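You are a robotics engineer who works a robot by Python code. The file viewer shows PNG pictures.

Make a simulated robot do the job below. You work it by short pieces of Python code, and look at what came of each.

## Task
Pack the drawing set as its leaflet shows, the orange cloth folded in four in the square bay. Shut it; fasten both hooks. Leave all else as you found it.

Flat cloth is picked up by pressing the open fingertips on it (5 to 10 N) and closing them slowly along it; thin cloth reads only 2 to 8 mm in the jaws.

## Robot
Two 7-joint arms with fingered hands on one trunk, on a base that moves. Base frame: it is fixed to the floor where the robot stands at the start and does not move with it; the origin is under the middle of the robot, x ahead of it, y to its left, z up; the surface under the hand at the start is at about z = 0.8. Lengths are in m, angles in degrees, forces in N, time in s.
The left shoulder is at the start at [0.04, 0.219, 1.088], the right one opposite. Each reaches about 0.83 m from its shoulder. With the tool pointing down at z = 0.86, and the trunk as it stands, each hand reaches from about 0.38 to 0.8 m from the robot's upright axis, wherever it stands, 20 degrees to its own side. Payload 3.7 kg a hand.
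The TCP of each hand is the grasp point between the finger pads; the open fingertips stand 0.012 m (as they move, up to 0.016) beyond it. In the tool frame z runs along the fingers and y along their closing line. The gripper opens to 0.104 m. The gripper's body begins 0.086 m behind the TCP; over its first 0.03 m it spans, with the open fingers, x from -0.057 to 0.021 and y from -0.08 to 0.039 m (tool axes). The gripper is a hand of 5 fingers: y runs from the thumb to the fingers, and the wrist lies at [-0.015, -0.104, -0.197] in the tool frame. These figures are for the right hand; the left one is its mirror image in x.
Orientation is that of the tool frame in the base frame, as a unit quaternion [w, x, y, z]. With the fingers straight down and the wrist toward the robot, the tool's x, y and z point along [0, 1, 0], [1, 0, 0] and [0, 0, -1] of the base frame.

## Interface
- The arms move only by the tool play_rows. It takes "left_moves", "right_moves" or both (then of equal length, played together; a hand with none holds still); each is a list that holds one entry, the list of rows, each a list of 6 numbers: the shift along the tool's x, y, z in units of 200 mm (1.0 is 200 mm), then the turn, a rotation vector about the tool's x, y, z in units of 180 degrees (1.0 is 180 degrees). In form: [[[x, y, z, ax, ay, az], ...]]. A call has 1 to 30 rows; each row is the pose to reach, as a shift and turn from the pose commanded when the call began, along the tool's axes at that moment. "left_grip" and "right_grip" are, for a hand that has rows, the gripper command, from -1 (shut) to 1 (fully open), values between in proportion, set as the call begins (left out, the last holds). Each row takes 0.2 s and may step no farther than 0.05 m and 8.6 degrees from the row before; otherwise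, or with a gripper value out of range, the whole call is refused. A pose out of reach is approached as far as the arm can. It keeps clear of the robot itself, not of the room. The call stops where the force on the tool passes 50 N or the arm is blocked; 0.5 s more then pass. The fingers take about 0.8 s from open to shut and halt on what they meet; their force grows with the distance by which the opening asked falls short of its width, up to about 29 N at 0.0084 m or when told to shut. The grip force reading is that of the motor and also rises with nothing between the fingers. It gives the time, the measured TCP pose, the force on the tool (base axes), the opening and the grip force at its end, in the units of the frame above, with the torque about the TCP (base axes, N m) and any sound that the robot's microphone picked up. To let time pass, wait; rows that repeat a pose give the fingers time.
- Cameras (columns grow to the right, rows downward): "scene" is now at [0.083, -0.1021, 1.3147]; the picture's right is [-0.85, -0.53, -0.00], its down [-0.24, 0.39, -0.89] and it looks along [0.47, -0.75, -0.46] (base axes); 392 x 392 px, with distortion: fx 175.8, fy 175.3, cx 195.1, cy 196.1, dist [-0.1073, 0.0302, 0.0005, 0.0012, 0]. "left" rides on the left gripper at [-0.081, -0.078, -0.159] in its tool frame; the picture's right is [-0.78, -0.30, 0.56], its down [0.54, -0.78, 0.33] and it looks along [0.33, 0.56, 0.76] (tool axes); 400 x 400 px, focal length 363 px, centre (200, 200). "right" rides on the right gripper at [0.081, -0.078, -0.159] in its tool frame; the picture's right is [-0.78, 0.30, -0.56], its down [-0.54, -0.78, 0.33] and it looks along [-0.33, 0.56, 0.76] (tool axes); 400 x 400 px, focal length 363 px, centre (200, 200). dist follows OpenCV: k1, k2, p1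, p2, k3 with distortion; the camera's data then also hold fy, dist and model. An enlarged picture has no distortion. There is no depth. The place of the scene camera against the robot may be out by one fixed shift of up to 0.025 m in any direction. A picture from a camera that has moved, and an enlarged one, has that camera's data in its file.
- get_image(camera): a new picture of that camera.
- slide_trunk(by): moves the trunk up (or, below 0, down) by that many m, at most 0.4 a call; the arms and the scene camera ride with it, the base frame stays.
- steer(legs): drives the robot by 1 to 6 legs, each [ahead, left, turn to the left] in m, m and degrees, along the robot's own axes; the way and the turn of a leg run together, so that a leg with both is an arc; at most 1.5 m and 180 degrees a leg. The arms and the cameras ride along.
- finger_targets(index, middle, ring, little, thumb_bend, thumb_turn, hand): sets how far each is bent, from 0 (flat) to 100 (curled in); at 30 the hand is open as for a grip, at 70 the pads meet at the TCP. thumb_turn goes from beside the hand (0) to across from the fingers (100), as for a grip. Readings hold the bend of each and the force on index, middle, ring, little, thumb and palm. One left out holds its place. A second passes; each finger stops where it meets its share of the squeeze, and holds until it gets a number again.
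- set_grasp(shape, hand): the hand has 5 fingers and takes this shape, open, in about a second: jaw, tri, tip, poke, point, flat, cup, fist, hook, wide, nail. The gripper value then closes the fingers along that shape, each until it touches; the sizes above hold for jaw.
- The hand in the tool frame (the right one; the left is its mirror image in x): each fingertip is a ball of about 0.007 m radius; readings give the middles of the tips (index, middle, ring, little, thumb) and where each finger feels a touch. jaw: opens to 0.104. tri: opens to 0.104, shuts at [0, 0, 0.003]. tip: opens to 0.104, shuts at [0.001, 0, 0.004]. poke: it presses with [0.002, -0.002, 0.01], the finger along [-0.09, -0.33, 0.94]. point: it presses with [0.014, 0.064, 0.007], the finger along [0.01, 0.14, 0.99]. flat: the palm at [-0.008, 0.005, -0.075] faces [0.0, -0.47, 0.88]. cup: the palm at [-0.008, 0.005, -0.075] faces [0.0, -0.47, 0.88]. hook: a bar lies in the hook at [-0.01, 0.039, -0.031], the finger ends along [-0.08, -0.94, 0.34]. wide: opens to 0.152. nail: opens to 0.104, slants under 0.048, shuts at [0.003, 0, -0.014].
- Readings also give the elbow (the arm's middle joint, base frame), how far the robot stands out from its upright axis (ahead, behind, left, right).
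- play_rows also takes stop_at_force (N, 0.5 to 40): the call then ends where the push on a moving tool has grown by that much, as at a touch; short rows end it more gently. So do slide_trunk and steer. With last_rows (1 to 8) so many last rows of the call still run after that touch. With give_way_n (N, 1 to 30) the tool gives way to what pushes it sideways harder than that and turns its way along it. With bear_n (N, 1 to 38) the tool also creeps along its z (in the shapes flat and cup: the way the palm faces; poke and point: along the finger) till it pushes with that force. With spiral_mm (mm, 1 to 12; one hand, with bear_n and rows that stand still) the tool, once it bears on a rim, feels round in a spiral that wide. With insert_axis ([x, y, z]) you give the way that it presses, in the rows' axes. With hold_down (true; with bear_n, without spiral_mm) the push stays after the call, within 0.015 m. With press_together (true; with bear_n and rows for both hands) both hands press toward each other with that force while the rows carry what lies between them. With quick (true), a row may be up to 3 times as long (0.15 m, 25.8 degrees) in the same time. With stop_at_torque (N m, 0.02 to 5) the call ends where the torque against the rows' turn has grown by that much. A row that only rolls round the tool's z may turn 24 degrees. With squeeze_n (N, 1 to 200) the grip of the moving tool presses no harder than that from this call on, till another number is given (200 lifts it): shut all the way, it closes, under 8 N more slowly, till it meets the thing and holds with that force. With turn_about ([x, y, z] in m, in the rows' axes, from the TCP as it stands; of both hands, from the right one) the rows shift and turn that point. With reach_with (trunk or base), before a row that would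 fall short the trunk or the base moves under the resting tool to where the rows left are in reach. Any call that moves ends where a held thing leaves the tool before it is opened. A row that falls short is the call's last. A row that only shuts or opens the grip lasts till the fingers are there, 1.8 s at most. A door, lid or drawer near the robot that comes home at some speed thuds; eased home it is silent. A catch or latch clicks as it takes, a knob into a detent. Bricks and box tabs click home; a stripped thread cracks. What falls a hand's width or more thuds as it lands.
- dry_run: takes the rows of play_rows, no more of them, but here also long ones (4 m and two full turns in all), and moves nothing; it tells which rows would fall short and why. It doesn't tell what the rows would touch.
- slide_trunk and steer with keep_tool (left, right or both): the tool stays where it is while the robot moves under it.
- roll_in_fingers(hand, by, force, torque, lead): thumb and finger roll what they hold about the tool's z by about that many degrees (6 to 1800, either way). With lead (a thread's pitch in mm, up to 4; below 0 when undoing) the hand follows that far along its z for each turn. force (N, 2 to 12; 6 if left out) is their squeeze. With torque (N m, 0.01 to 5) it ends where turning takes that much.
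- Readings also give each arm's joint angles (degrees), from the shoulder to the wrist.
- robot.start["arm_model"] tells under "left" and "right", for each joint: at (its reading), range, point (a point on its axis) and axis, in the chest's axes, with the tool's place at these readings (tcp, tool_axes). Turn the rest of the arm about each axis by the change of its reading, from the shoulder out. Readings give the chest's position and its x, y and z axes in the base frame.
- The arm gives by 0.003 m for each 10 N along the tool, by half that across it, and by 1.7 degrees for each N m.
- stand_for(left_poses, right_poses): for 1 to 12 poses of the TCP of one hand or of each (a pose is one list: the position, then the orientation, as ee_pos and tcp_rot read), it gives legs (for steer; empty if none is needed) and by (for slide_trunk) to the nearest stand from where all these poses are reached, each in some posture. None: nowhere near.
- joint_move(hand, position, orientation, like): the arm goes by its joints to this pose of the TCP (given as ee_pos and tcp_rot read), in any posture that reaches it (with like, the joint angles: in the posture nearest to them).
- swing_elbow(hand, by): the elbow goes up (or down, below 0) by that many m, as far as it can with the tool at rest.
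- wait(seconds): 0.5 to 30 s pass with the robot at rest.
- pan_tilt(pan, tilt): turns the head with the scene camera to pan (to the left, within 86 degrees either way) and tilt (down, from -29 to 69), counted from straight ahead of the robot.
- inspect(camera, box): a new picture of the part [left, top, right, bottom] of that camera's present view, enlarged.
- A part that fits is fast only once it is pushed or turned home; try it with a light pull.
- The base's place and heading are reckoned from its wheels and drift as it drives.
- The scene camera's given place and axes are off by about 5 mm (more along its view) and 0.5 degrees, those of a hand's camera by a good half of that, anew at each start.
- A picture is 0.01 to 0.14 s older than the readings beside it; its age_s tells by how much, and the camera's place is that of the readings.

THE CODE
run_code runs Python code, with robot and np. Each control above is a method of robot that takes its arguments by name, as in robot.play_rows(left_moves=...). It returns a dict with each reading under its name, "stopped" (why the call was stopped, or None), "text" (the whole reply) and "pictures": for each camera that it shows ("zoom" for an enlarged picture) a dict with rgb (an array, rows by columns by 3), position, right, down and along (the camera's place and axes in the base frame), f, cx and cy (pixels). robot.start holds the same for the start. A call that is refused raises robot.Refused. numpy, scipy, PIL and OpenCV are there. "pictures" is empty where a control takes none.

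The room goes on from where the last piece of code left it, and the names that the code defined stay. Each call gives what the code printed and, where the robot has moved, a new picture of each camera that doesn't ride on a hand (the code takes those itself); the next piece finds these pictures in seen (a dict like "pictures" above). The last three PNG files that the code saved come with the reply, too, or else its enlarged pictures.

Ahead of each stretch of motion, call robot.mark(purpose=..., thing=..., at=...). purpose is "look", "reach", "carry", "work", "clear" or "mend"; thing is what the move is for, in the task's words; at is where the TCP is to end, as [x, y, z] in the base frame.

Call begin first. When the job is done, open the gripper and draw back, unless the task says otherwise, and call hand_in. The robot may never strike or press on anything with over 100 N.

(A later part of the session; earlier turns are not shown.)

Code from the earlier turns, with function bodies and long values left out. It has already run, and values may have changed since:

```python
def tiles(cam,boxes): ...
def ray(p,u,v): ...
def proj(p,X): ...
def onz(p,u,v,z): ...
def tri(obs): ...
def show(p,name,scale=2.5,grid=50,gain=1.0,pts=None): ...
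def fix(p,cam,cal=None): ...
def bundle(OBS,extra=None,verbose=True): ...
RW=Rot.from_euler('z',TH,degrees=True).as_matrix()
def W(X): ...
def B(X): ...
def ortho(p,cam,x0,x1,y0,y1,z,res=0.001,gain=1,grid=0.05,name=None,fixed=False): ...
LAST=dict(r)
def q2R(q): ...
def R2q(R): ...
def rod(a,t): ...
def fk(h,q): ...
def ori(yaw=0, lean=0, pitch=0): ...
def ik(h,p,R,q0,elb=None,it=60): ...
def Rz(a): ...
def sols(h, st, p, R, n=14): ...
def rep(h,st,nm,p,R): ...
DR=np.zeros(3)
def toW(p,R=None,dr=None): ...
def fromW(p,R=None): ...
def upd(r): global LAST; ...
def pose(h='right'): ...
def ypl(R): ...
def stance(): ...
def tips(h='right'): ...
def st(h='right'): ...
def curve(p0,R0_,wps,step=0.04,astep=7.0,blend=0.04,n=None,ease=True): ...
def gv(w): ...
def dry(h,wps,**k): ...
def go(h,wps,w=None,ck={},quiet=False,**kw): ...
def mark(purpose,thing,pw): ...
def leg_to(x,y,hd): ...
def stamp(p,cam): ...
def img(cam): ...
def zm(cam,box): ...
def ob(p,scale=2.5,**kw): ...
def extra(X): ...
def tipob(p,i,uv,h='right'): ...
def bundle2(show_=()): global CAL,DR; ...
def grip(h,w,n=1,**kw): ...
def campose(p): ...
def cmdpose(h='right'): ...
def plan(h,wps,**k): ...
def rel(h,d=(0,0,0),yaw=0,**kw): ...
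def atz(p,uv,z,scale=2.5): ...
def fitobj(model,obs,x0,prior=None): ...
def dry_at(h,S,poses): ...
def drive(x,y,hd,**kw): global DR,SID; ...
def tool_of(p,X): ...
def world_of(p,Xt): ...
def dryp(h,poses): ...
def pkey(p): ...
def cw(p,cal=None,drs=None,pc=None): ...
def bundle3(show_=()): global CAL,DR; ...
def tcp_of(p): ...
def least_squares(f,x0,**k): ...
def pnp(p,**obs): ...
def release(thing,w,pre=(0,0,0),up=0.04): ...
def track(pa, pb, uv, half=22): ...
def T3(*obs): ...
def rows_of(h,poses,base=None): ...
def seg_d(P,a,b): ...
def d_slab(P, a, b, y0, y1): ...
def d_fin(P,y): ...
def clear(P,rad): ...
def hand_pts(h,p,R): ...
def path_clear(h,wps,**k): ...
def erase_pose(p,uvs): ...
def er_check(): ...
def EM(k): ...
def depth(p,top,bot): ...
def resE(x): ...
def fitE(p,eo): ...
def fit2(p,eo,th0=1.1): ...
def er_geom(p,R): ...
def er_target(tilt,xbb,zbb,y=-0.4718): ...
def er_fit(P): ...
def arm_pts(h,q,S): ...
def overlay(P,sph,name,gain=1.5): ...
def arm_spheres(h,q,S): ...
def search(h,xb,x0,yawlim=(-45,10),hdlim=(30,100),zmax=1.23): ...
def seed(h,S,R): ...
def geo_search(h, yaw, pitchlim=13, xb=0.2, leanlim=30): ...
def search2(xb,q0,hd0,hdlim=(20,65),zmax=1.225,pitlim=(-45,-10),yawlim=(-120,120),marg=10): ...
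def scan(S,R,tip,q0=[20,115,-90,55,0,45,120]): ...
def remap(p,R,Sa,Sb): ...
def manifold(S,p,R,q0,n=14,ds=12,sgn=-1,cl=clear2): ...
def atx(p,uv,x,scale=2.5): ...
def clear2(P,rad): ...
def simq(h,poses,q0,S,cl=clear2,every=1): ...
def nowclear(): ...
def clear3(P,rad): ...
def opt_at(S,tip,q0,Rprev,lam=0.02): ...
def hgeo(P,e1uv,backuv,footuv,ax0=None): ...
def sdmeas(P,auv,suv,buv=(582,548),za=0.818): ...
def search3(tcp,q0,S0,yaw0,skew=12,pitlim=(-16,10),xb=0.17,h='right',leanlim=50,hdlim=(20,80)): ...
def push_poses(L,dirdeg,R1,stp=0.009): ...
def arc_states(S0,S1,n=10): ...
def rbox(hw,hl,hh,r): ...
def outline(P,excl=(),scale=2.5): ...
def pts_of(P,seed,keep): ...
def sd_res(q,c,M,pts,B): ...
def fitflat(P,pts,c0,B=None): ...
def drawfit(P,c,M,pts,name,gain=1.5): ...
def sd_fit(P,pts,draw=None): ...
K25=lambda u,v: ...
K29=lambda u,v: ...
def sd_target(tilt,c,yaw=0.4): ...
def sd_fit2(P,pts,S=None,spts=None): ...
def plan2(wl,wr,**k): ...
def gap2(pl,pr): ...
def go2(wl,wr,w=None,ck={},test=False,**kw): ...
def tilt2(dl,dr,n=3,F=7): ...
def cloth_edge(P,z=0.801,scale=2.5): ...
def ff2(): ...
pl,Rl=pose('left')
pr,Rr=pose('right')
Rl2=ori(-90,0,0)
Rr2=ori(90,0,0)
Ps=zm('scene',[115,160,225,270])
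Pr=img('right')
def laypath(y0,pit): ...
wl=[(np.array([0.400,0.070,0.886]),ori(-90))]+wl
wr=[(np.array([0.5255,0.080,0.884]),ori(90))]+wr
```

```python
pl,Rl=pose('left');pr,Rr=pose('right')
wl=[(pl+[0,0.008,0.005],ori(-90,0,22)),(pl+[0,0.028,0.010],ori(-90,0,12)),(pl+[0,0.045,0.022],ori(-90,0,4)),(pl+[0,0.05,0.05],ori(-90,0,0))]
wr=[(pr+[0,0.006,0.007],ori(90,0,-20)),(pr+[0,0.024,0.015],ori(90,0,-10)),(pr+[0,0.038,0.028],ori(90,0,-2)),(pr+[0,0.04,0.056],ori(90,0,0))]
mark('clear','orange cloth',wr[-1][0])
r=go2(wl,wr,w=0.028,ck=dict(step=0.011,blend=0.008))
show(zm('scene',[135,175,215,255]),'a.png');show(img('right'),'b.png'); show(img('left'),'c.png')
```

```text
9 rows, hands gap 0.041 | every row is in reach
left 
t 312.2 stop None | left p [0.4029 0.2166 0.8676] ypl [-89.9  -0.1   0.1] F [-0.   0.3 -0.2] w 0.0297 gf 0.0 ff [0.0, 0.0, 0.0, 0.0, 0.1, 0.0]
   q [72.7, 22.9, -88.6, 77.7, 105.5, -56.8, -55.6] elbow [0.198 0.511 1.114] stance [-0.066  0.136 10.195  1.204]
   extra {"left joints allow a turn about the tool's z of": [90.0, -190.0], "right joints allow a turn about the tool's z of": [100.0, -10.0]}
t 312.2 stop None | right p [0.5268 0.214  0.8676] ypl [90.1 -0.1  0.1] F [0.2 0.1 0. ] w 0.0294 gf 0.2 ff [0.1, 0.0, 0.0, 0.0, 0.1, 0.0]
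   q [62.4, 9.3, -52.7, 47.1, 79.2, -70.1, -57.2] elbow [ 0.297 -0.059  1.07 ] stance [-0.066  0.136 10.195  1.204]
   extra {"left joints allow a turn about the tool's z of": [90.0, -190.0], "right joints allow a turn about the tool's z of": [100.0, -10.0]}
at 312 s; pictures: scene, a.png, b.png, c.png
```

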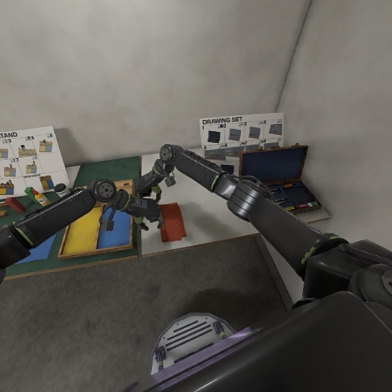

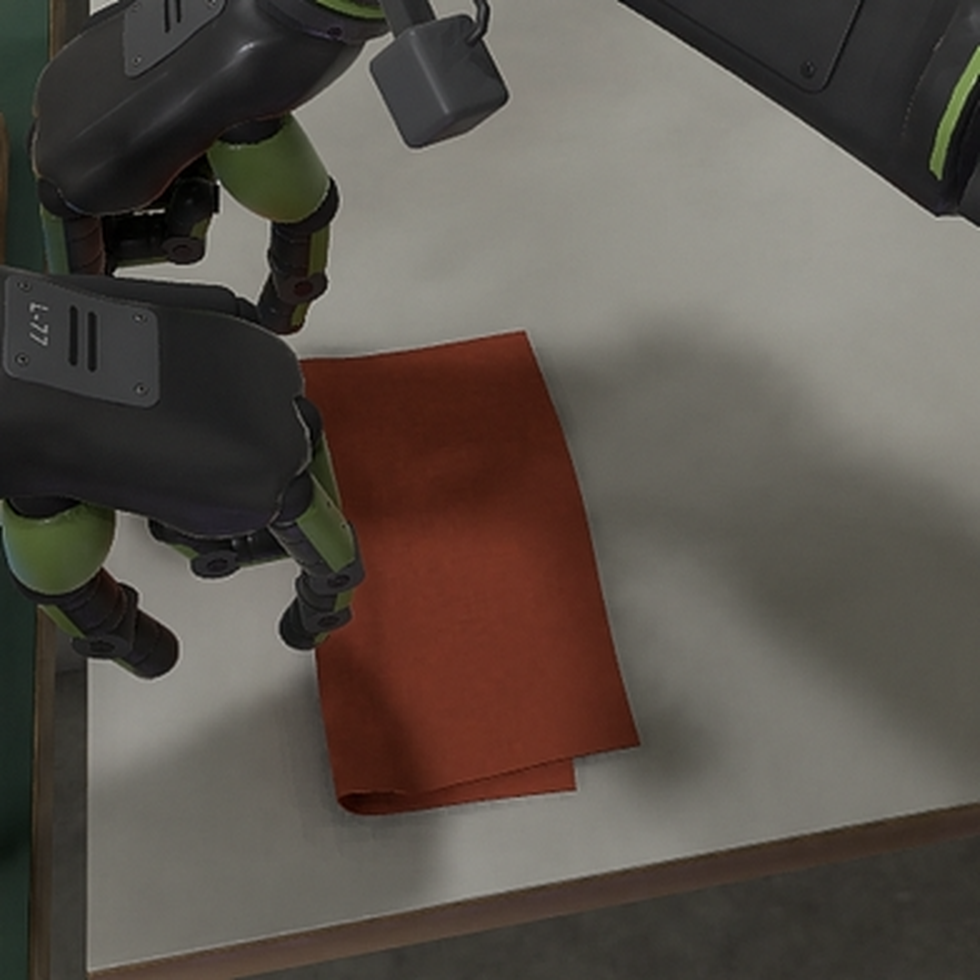

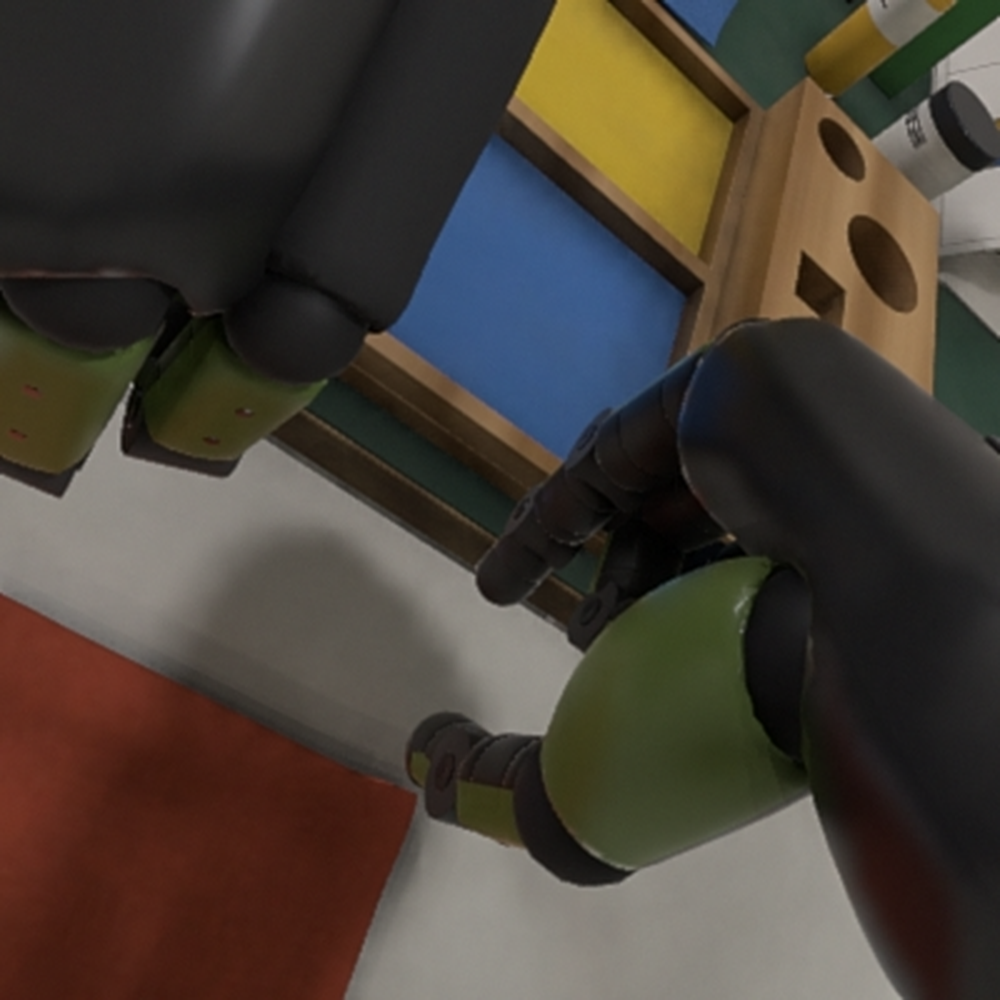

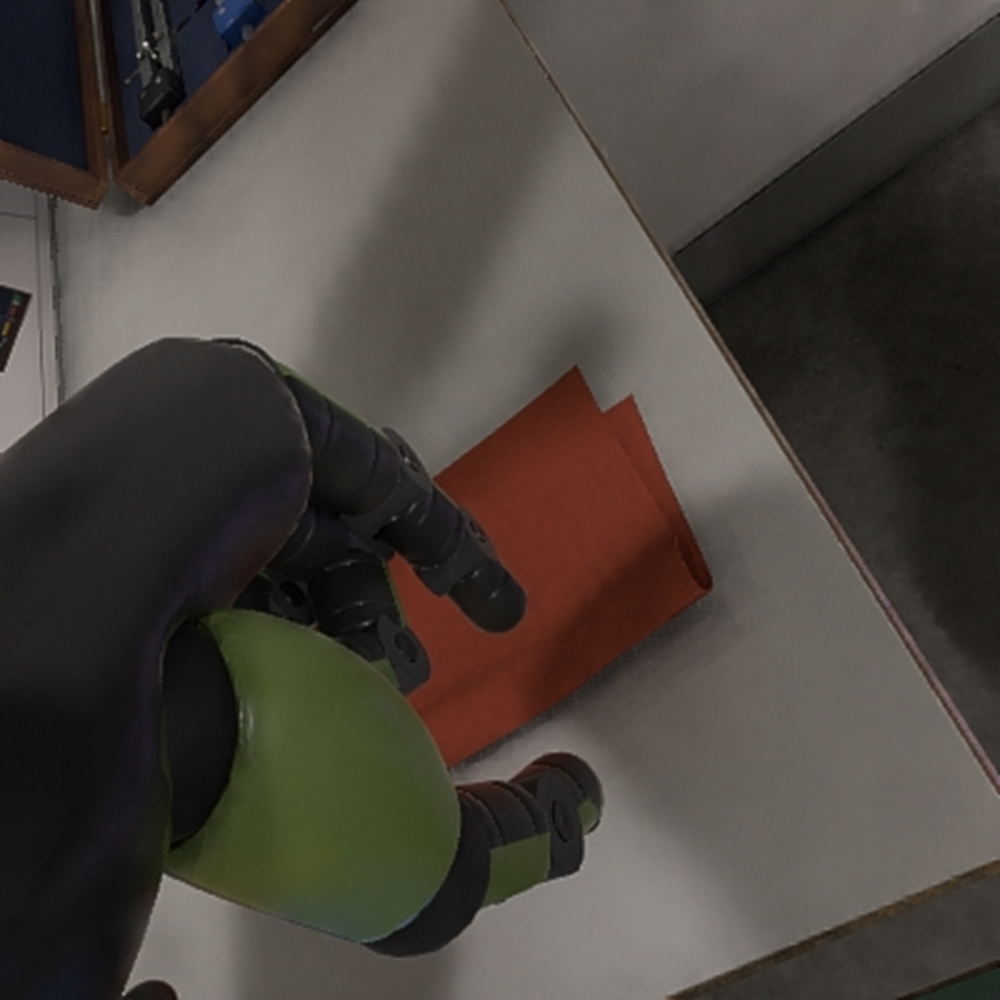

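```python
Ps=zm('scene',[135,175,215,255]);Pr=img('right');Pl=img('left')
print('top fr',T3((Ps,(639,745),2.5),(Pl,(577,366),2.5)))
print('bot fr',T3((Ps,(576,790),2.5),(Pl,(633,395),2.5)))
print('crease f',T3((Ps,(337,800),2.5),(Pl,(712,586),2.5)))
for n,uv in dict(tfr=(639,745),bfr=(576,790),br=(526,331),mid=(583,500),crf=(337,800),cr2=(315,650),bl=(300,358)).items(): print(n,atz(Ps,uv,0.803))
for n,uv in dict(tfr=(577,366),bfr=(633,395),crf=(712,586),cr2=(450,767)).items(): print('L',n,atz(Pl,uv,0.803))
for n,uv in dict(crb=(416,794),cr2=(0,594),b2=(345,999)).items(): print('R',n,atz(Pr,uv,0.805))
show(zm('left',[220,130,320,250]),'a.png',gain=1.5); show(zm('scene',[155,225,195,250]),'b.png',gain=1.5)
```

```text
top fr (array([0.3785, 0.0998, 0.8024]), [0.001, 0.001])
bot fr (array([0.3672, 0.1217, 0.8017]), [0.0008, 0.0008])
crease f (array([0.3703, 0.1945, 0.8152]), [0.0003, 0.0003])
tfr [0.3771 0.1001 0.803 ]
bfr [0.3656 0.1221 0.803 ]
br [0.5537 0.1126 0.803 ]
mid [0.4741 0.1033 0.803 ]
crf [0.3772 0.1957 0.803 ]
cr2 [0.4326 0.1987 0.803 ]
bl [0.5577 0.1958 0.803 ]
L tfr [0.3793 0.0996 0.803 ]
L bfr [0.3677 0.1221 0.803 ]
L crf [0.3727 0.1891 0.803 ]
L cr2 [0.4667 0.1965 0.803 ]
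R crb [0.5508 0.2013 0.805 ]
R cr2 [0.4375 0.1973 0.805 ]
R b2 [0.5517 0.1509 0.805 ]
at 312 s; pictures: a.png, b.png
```

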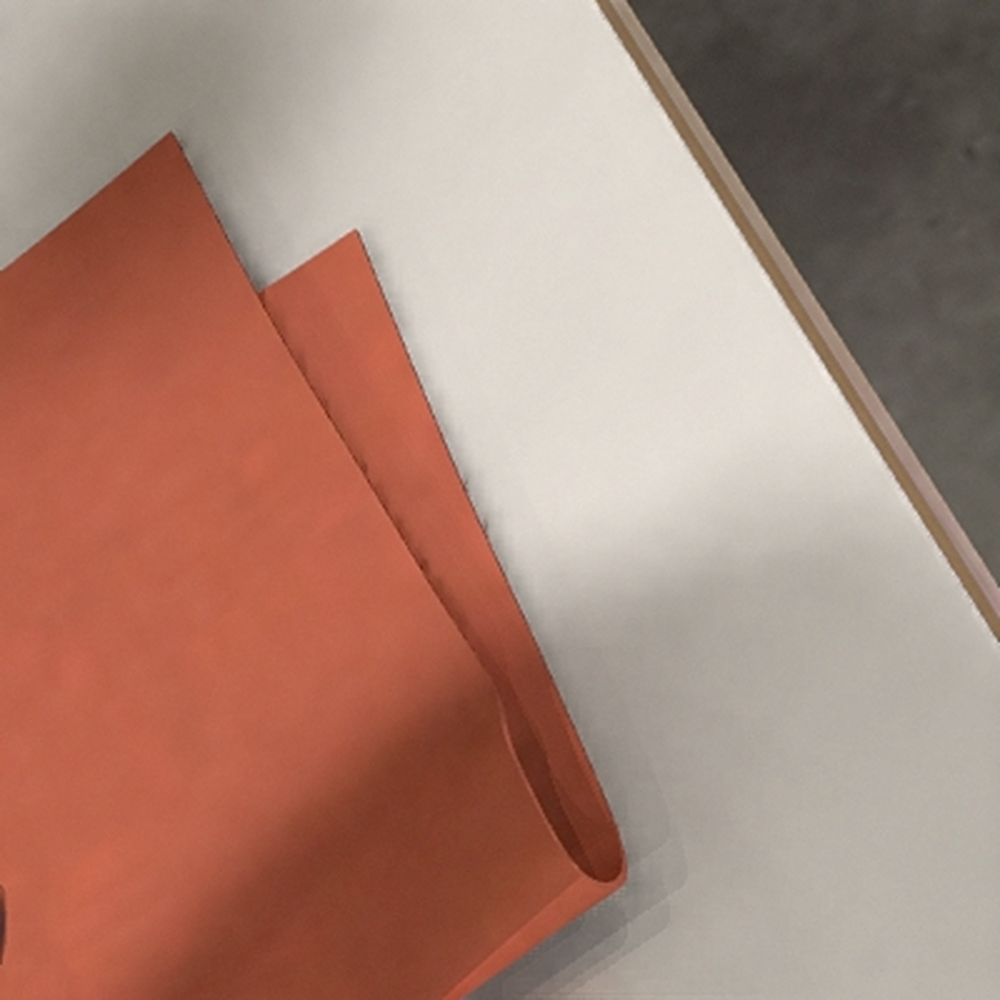

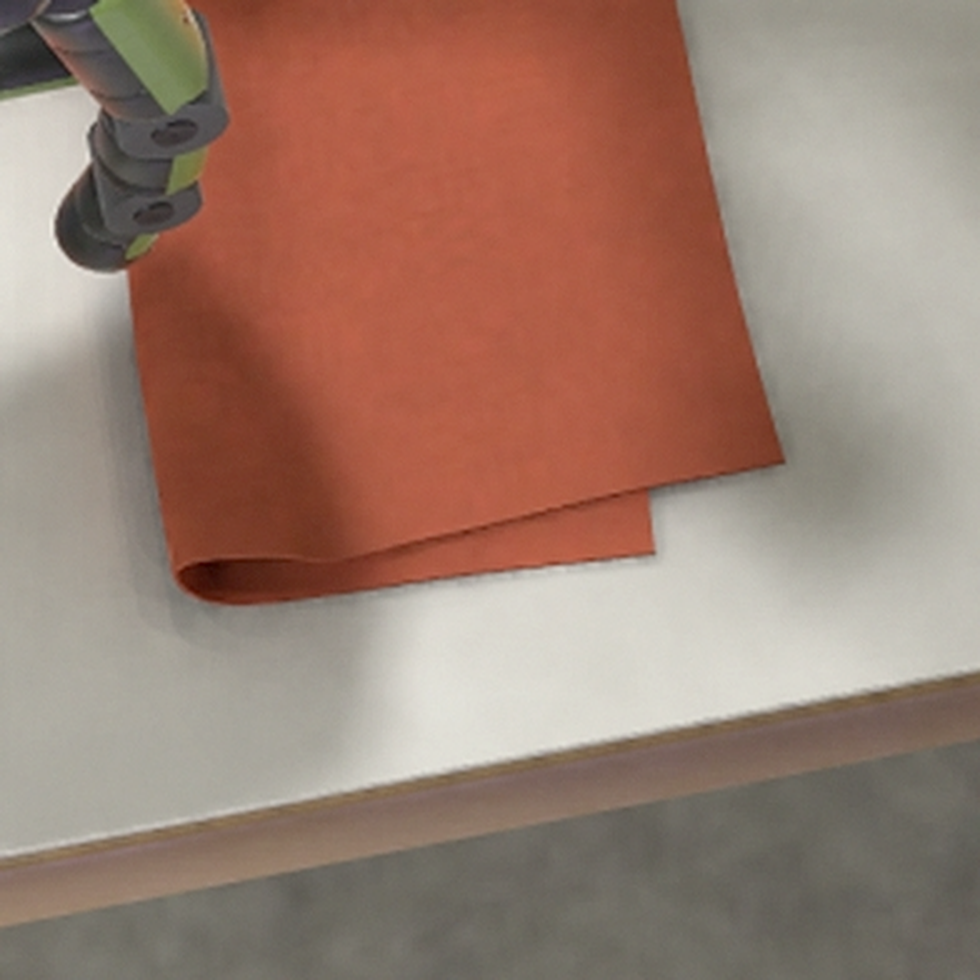

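```python
g2=np.array([0.4665,0.160,0.824]);R2=ori(2,0,0)
wl=[(np.array([0.37,0.29,0.92]),ori(-80,0,5)),(np.array([0.33,0.37,0.96]),ori(-65,0,10)),(np.array([0.32,0.385,0.965]),ori(-60,0,10))]
wr=[(np.array([0.515,0.19,0.875]),ori(55)),(np.array([0.475,0.163,0.85]),ori(8)),(g2,R2)]
L,R_,pl_,pr_=plan2(wl,wr)
for (a,Ra),(b,Rb) in zip(pl_,pr_): print(a.round(3),b.round(3),gap2([(a,Ra)],[(b,Rb)]))
go2(wl,wr,test=True)
```

```text
[0.399 0.222 0.872] [0.526 0.213 0.868] 0.044
[0.394 0.234 0.881] [0.523 0.208 0.869] 0.048
[0.389 0.247 0.89 ] [0.521 0.203 0.871] 0.056
[0.383 0.26  0.899] [0.519 0.199 0.872] 0.058
[0.378 0.272 0.907] [0.517 0.194 0.874] 0.061
[0.372 0.285 0.915] [0.514 0.19  0.874] 0.064
[0.366 0.298 0.923] [0.509 0.186 0.871] 0.065
[0.359 0.311 0.93 ] [0.503 0.182 0.868] 0.067
[0.353 0.325 0.937] [0.498 0.178 0.864] 0.069
[0.346 0.338 0.944] [0.492 0.175 0.861] 0.069
[0.339 0.351 0.95 ] [0.487 0.171 0.857] 0.071
[0.333 0.363 0.956] [0.481 0.167 0.854] 0.074
[0.326 0.375 0.962] [0.475 0.164 0.846] 0.079
[0.322 0.382 0.964] [0.47  0.161 0.834] 0.082
[0.32  0.385 0.965] [0.466 0.16  0.824] 0.084
15 rows, hands gap 0.044 | every row is in reach
left
at 312 s; pictures: scene
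```

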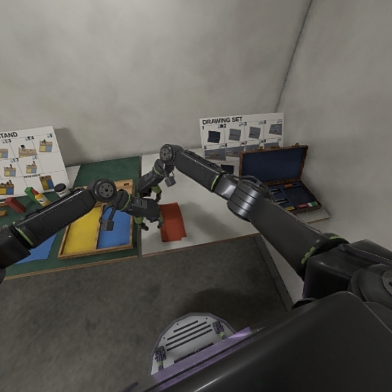

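```python
mark('reach','orange cloth',g2)
r=go2(wl,wr,w=0.055)
print(tips('right')[[0,4]])
show(zm('scene',[135,175,215,255]),'a.png');show(img('right'),'b.png'); show(img('left'),'c.png')
```

```text
15 rows, hands gap 0.044 | every row is in reach
left 
t 316.3 stop None | left p [0.3185 0.3857 0.9658] ypl [-60.    0.1  10.1] F [-0.8 -0.8 -0.2] w 0.0533 gf 0.1 ff [0.1, 0.0, 0.1, 0.1, 0.0, 0.1]
   q [73.8, 68.1, -82.1, 113.9, 107.2, -44.4, -36.0] elbow [0.012 0.662 1.166] stance [-0.066  0.136 10.195  1.202]
   extra {"left joints allow a turn about the tool's z of": [170.0, -160.0], "right joints allow a turn about the tool's z of": [80.0, -140.0]}
t 316.3 stop None | right p [0.4667 0.1592 0.8234] ypl [ 2.2 -0.2 -0.3] F [-1.   0.4  0.5] w 0.0535 gf 0.2 ff [0.0, 0.0, 0.0, 0.0, 0.1, 0.0]
   q [40.5, 18.5, -56.5, 93.4, 10.8, -83.8, 61.9] elbow [ 0.228 -0.119  0.978] stance [-0.066  0.136 10.195  1.202]
   extra {"left joints allow a turn about the tool's z of": [170.0, -160.0], "right joints allow a turn about the tool's z of": [80.0, -140.0]}
[[0.5009 0.1607 0.8197]
 [0.4322 0.158  0.8206]]
at 316 s; pictures: scene, a.png, b.png, c.png
```

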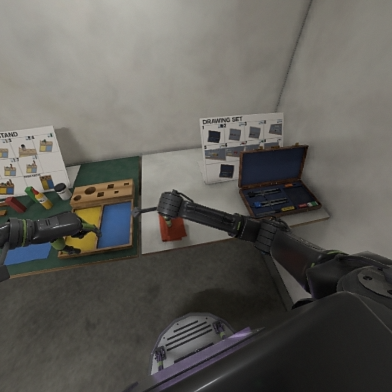

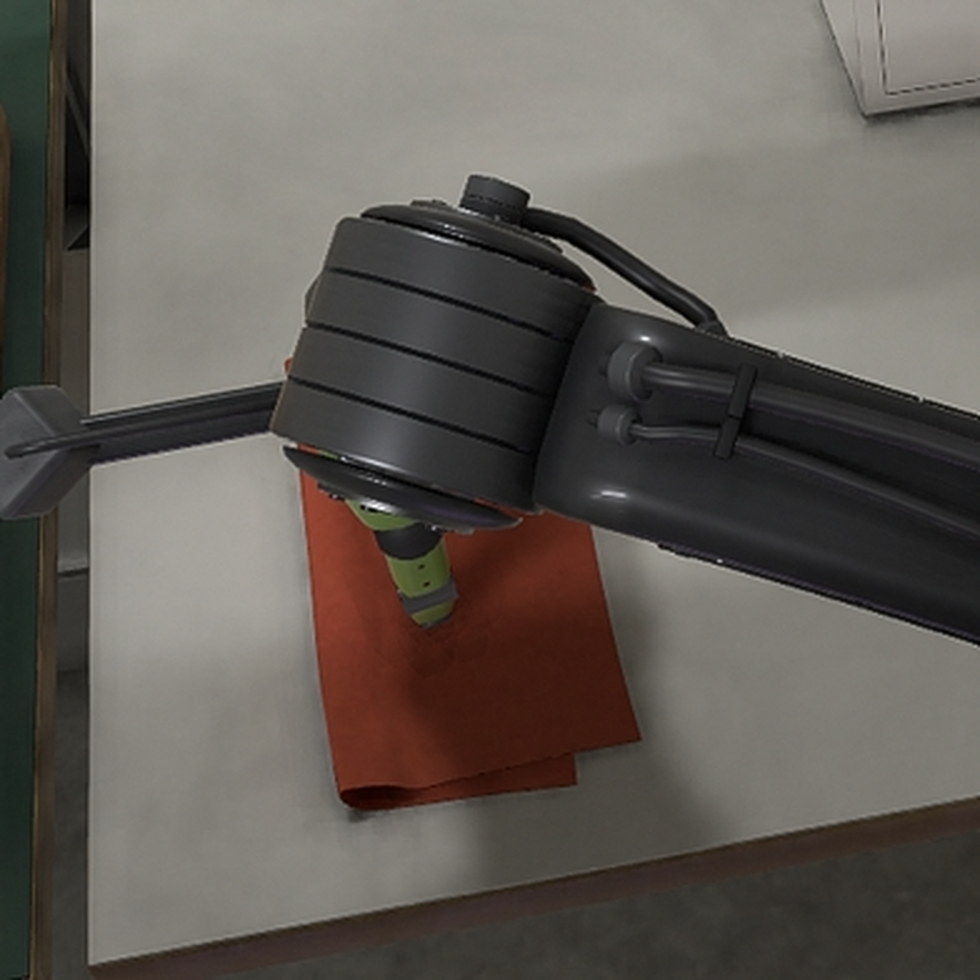

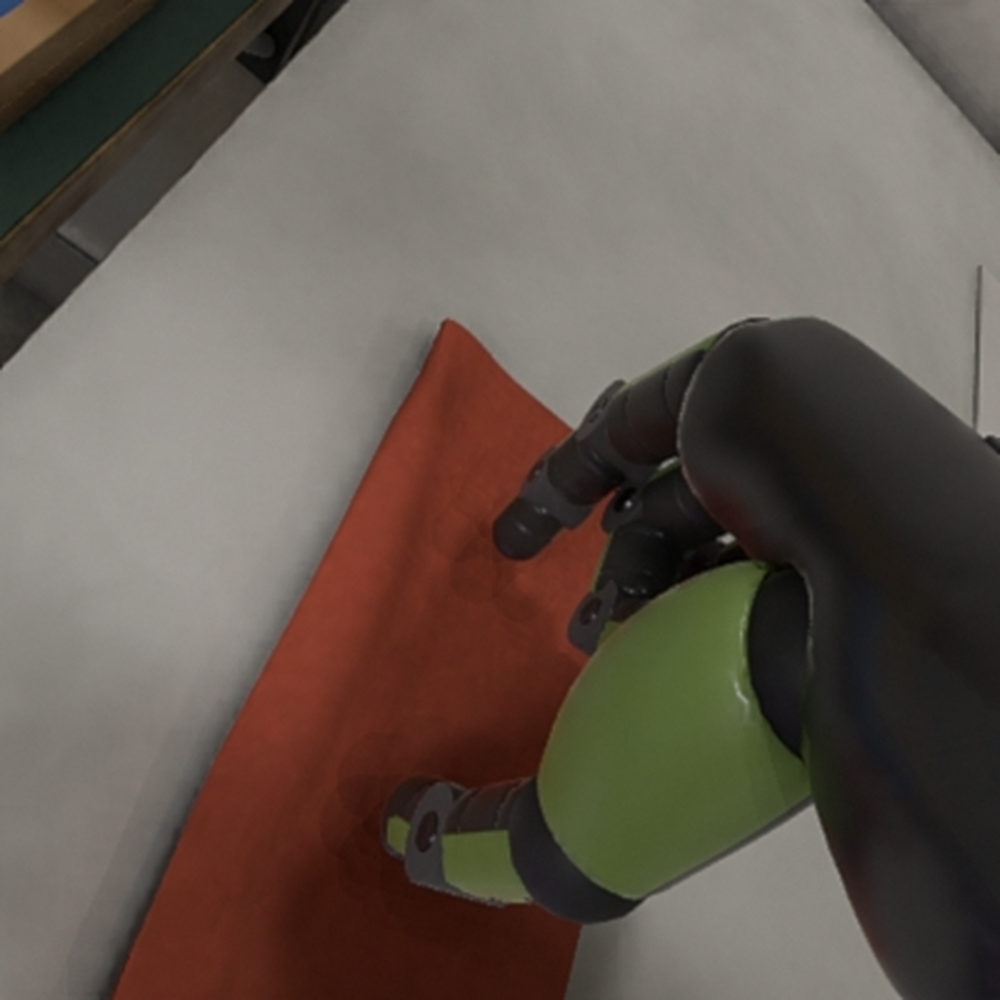

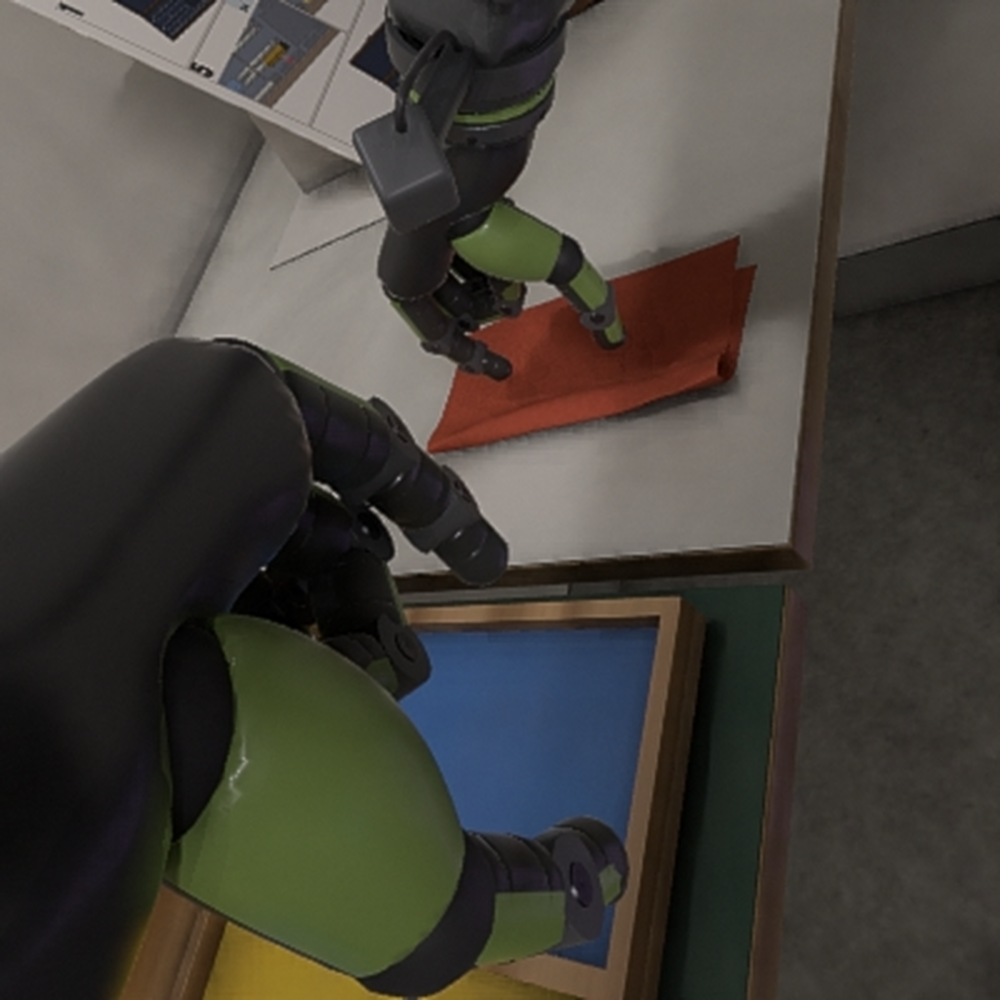

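```python
P0l=zm('left',[160,80,320,200]);P0s=zm('scene',[150,215,200,255])
mark('work','orange cloth',[0.4635,0.174,0.814])
Z=[[0,0,0,0,0,0]]*5
r=upd(robot.play_rows(right_moves=[Z],bear_n=1.8)); st('right'); print(tips('right')[[0,4]],LAST.get('right_mean force'),LAST.get('right_touch'),(Rz(DR[2])@RW.T@np.array(LAST['right_wrist_torque'])).round(3))
p,R=cmdpose('right');print(p)
show(zm('left',[160,80,320,200]),'a.png',gain=1.4);show(img('right'),'b.png')
```

```text
t 317.7 stop None | right p [0.4668 0.1586 0.8182] ypl [ 2.2 -0.2 -0.3] F [0.2 0.2 0.3] w 0.0535 gf 0.0 ff [0.0, 0.1, 0.0, 0.0, 0.1, 0.1]
   q [40.1, 18.5, -56.6, 93.0, 10.5, -83.2, 62.0] elbow [ 0.23  -0.121  0.975] stance [-0.066  0.136 10.195  1.202]
   extra {'left_mean force': [0.06, 0.05, 0.05], 'right_mean force': [0.15, -0.08, -0.11], "right joints allow a turn about the tool's z of": [80.0, -140.0]}
[[0.501  0.1601 0.8145]
 [0.4323 0.1574 0.8154]] [0.15, -0.08, -0.11] None [0.034 0.023 0.01 ]
[0.4661 0.1598 0.8185]
at 318 s; pictures: scene, a.png, b.png
```

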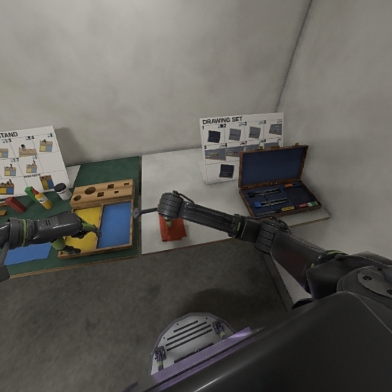

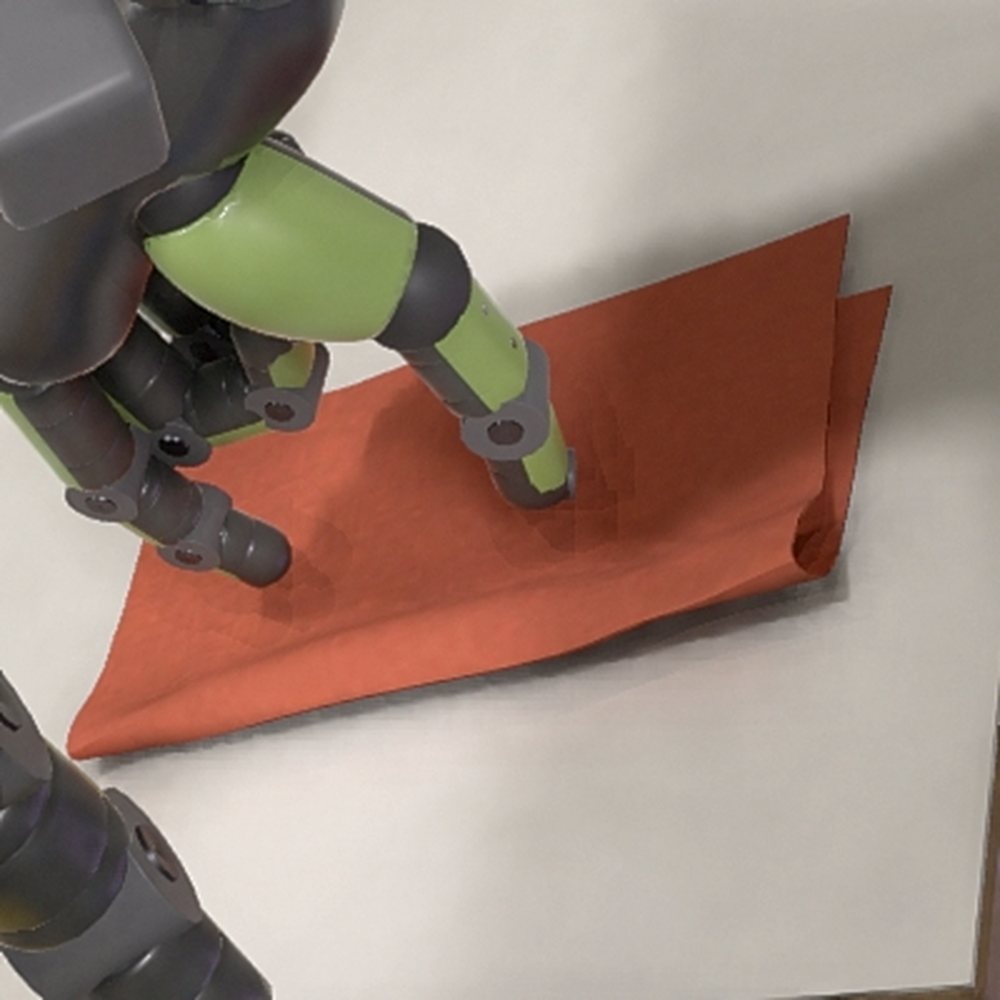

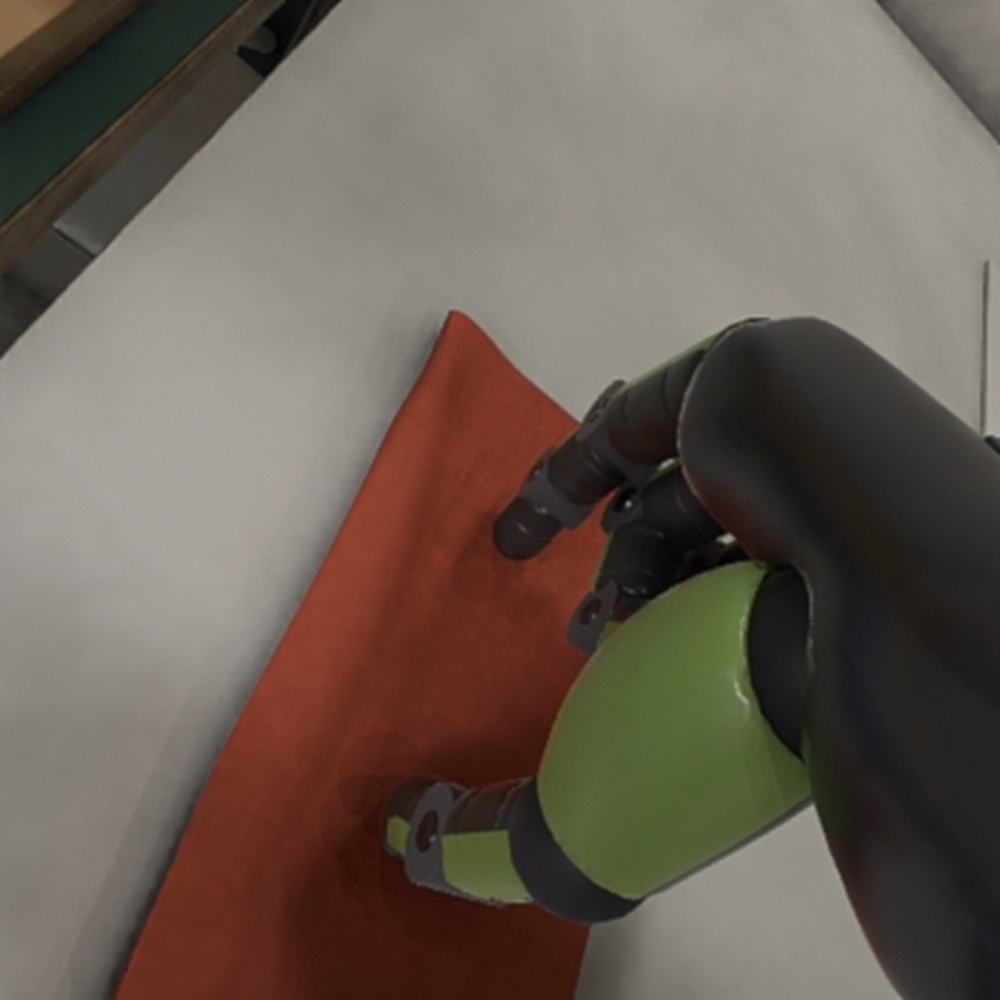

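```python
p,R=cmdpose('right')
poses=[(p,R)]*6+curve(p,R,[(p+[-0.003,0.014,0],ori(-2))],n=6)
r=upd(robot.play_rows(right_moves=[rows_of('right',poses)],bear_n=1.8)); st('right'); print(tips('right')[[0,4]],LAST.get('right_touch'),(Rz(DR[2])@RW.T@np.array(LAST['right_wrist_torque'])).round(3))
P1l=zm('left',[160,80,320,200]);P1s=zm('scene',[150,215,200,255])
show(P1l,'a.png',gain=1.4);show(img('right'),'b.png');show(P1s,'c.png',gain=1.3)
```

```text
t 320.5 stop None | right p [0.4637 0.1738 0.8121] ypl [-2.   0.1  0.3] F [0.2 0.5 1.3] w 0.0536 gf 0.1 ff [0.0, 0.0, 0.0, 0.0, 0.0, 0.0]
   q [39.9, 14.6, -57.2, 90.1, 6.8, -85.7, 65.9] elbow [ 0.225 -0.099  0.97 ] stance [-0.066  0.136 10.195  1.202]
   extra {"right joints allow a turn about the tool's z of": [90.0, -140.0]}
[[0.4982 0.1718 0.8085]
 [0.4292 0.1751 0.8089]] None [ 0.017 -0.047 -0.02 ]
at 321 s; pictures: scene, a.png, b.png, c.png
```

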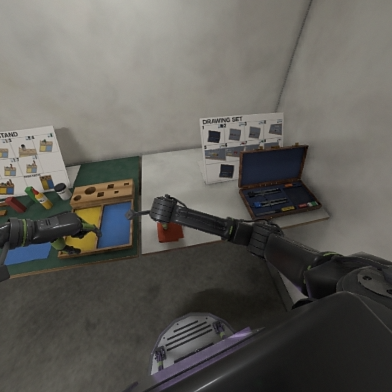

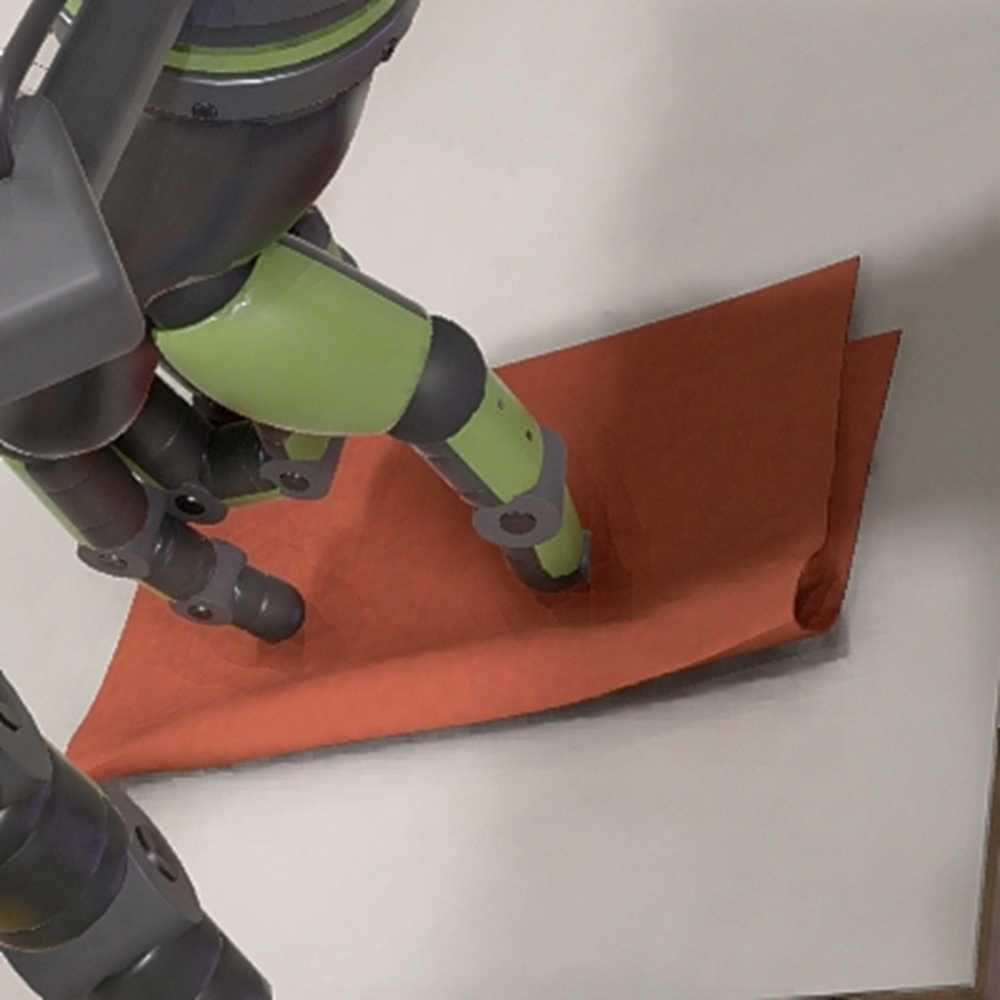

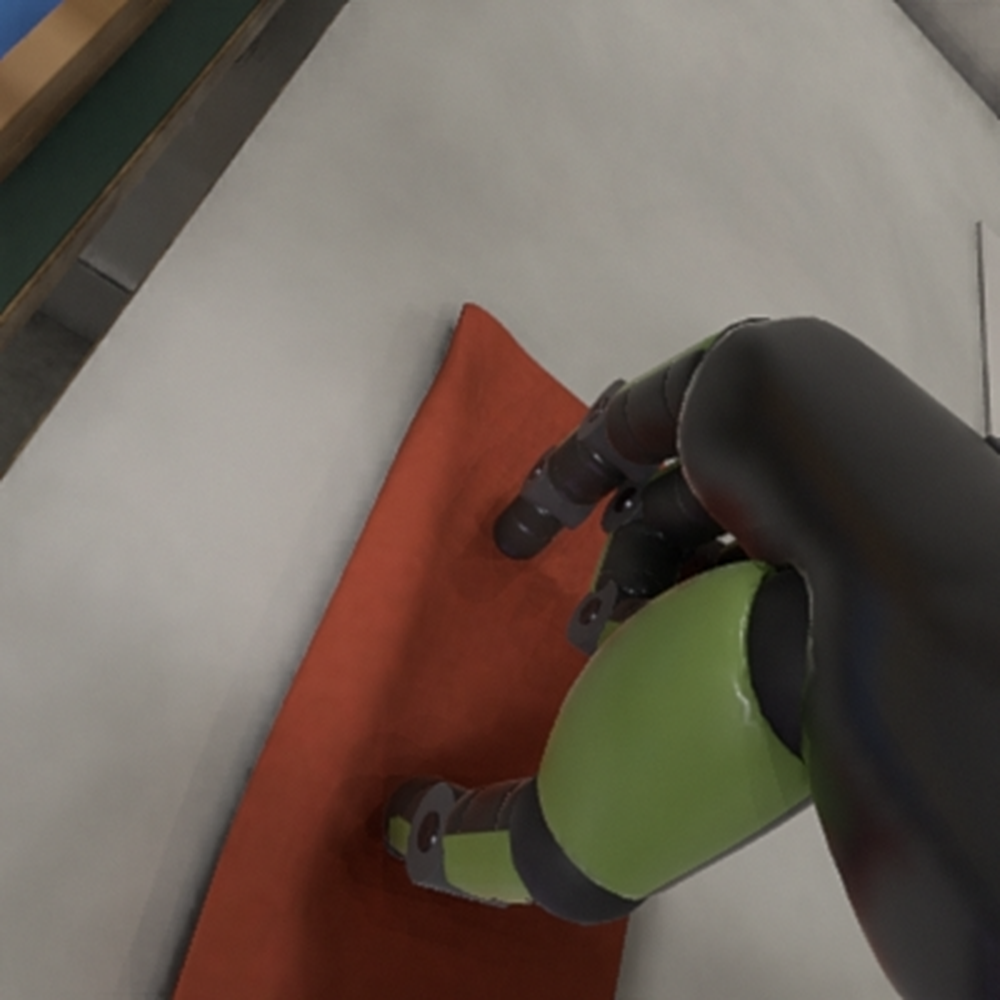

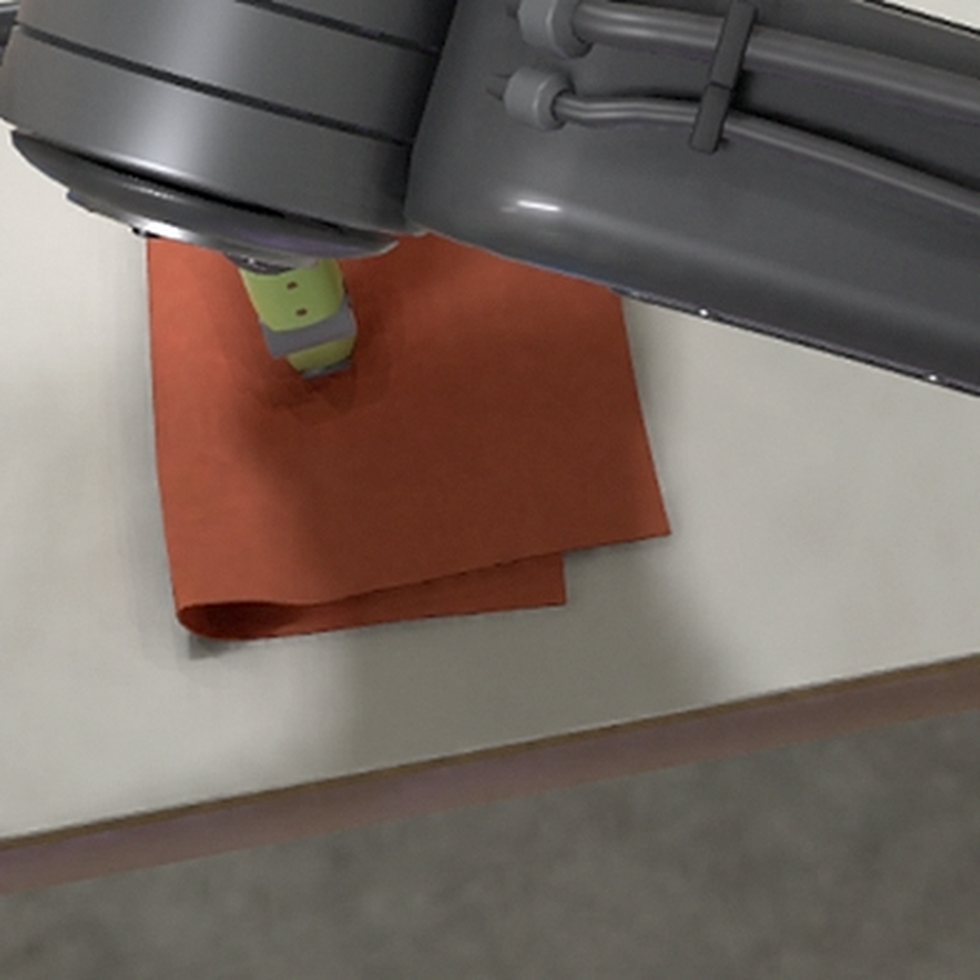

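```python
TH=np.array(LAST['right_fingertips'])[4]
def thumb_at(X,R): return (np.array(X)-R@TH,R)
Rk=ori(-2,0,5)
print(cmdpose('right')[0],pose('right')[0])
wp=[thumb_at([0.428,0.177,0.8125],Rk),thumb_at([0.424,0.200,0.8122],Rk)]
mark('work','orange cloth',wp[-1][0])
r=go('right',wp,ck=dict(step=0.005,astep=3,blend=0.002)); print(tips('right')[[0,4]])
P2l=zm('left',[160,80,320,200]);P2s=zm('scene',[150,215,200,255])
show(P2l,'a.png',gain=1.4);show(img('right'),'b.png');show(P2s,'c.png',gain=1.3)
```

```text
[0.4633 0.1739 0.8117] [0.4637 0.1738 0.8121]
t 322.4 stop None | right p [0.4575 0.1977 0.8184] ypl [-1.9  0.3  4.9] F [0.5 0.7 0.8] w 0.0536 gf 0.0 ff [0.0, 0.0, 0.1, 0.0, 0.0, 0.0]
Traceback (most recent call last):
  File "code225", line 7, in <module>
    r=go('right',wp,ck=dict(step=0.005,astep=3,blend=0.002)); print(tips('right')[[0,4]])
  File "code21", line 69, in go
    if not quiet: st(h)
                  ~~^^^
  File "code21", line 23, in st
    print('   q',r[h+'_joint angles'],'elbow',toW(r[h+'_elbow']).round(3),'stance',stance().round(3))
                                                                                   ~~~~~~^^
  File "code21", line 17, in stance
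    x,y,hd=LAST['robot x, y, heading'];p=toW([x,y,0]);return np.array([p[0],p[1],hd-TH+DR[2],LAST['chest position'][2]])
                                                             ~~~~~~~~^^^^^^^^^^^^^^^^^^^^^^^^^^^^^^^^^^^^^^^^^^^^^^^^^^^
ValueError: setting an array element with a sequence. The requested array has an inhomogeneous shape after 1 dimensions. The detected shape was (4,) + inhomogeneous part.
at 322 s; pictures: scene
```

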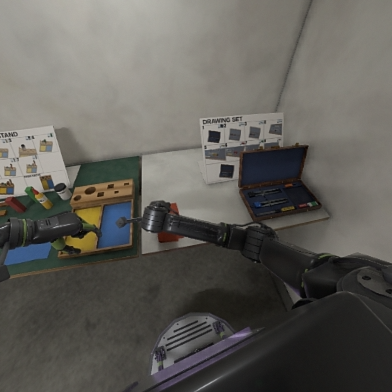

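```python
THB=TH.copy(); TH=float(np.degrees(np.arctan2(RW[1,0],RW[0,0]))); print(TH,stance())
def thumb_at(X,R): return (np.array(X)-R@THB,R)
print(tips('right')[[0,4]])
P2l=zm('left',[160,80,320,200]);P2s=zm('scene',[150,215,200,255])
show(P2l,'a.png',gain=1.4);show(img('right'),'b.png');show(P2s,'c.png',gain=1.3)
```

```text
-20.850000000000005 [-0.0664  0.1362 10.1948  1.202 ]
[[0.4921 0.1958 0.8176]
 [0.4234 0.1989 0.8124]]
at 322 s; pictures: a.png, b.png, c.png
```

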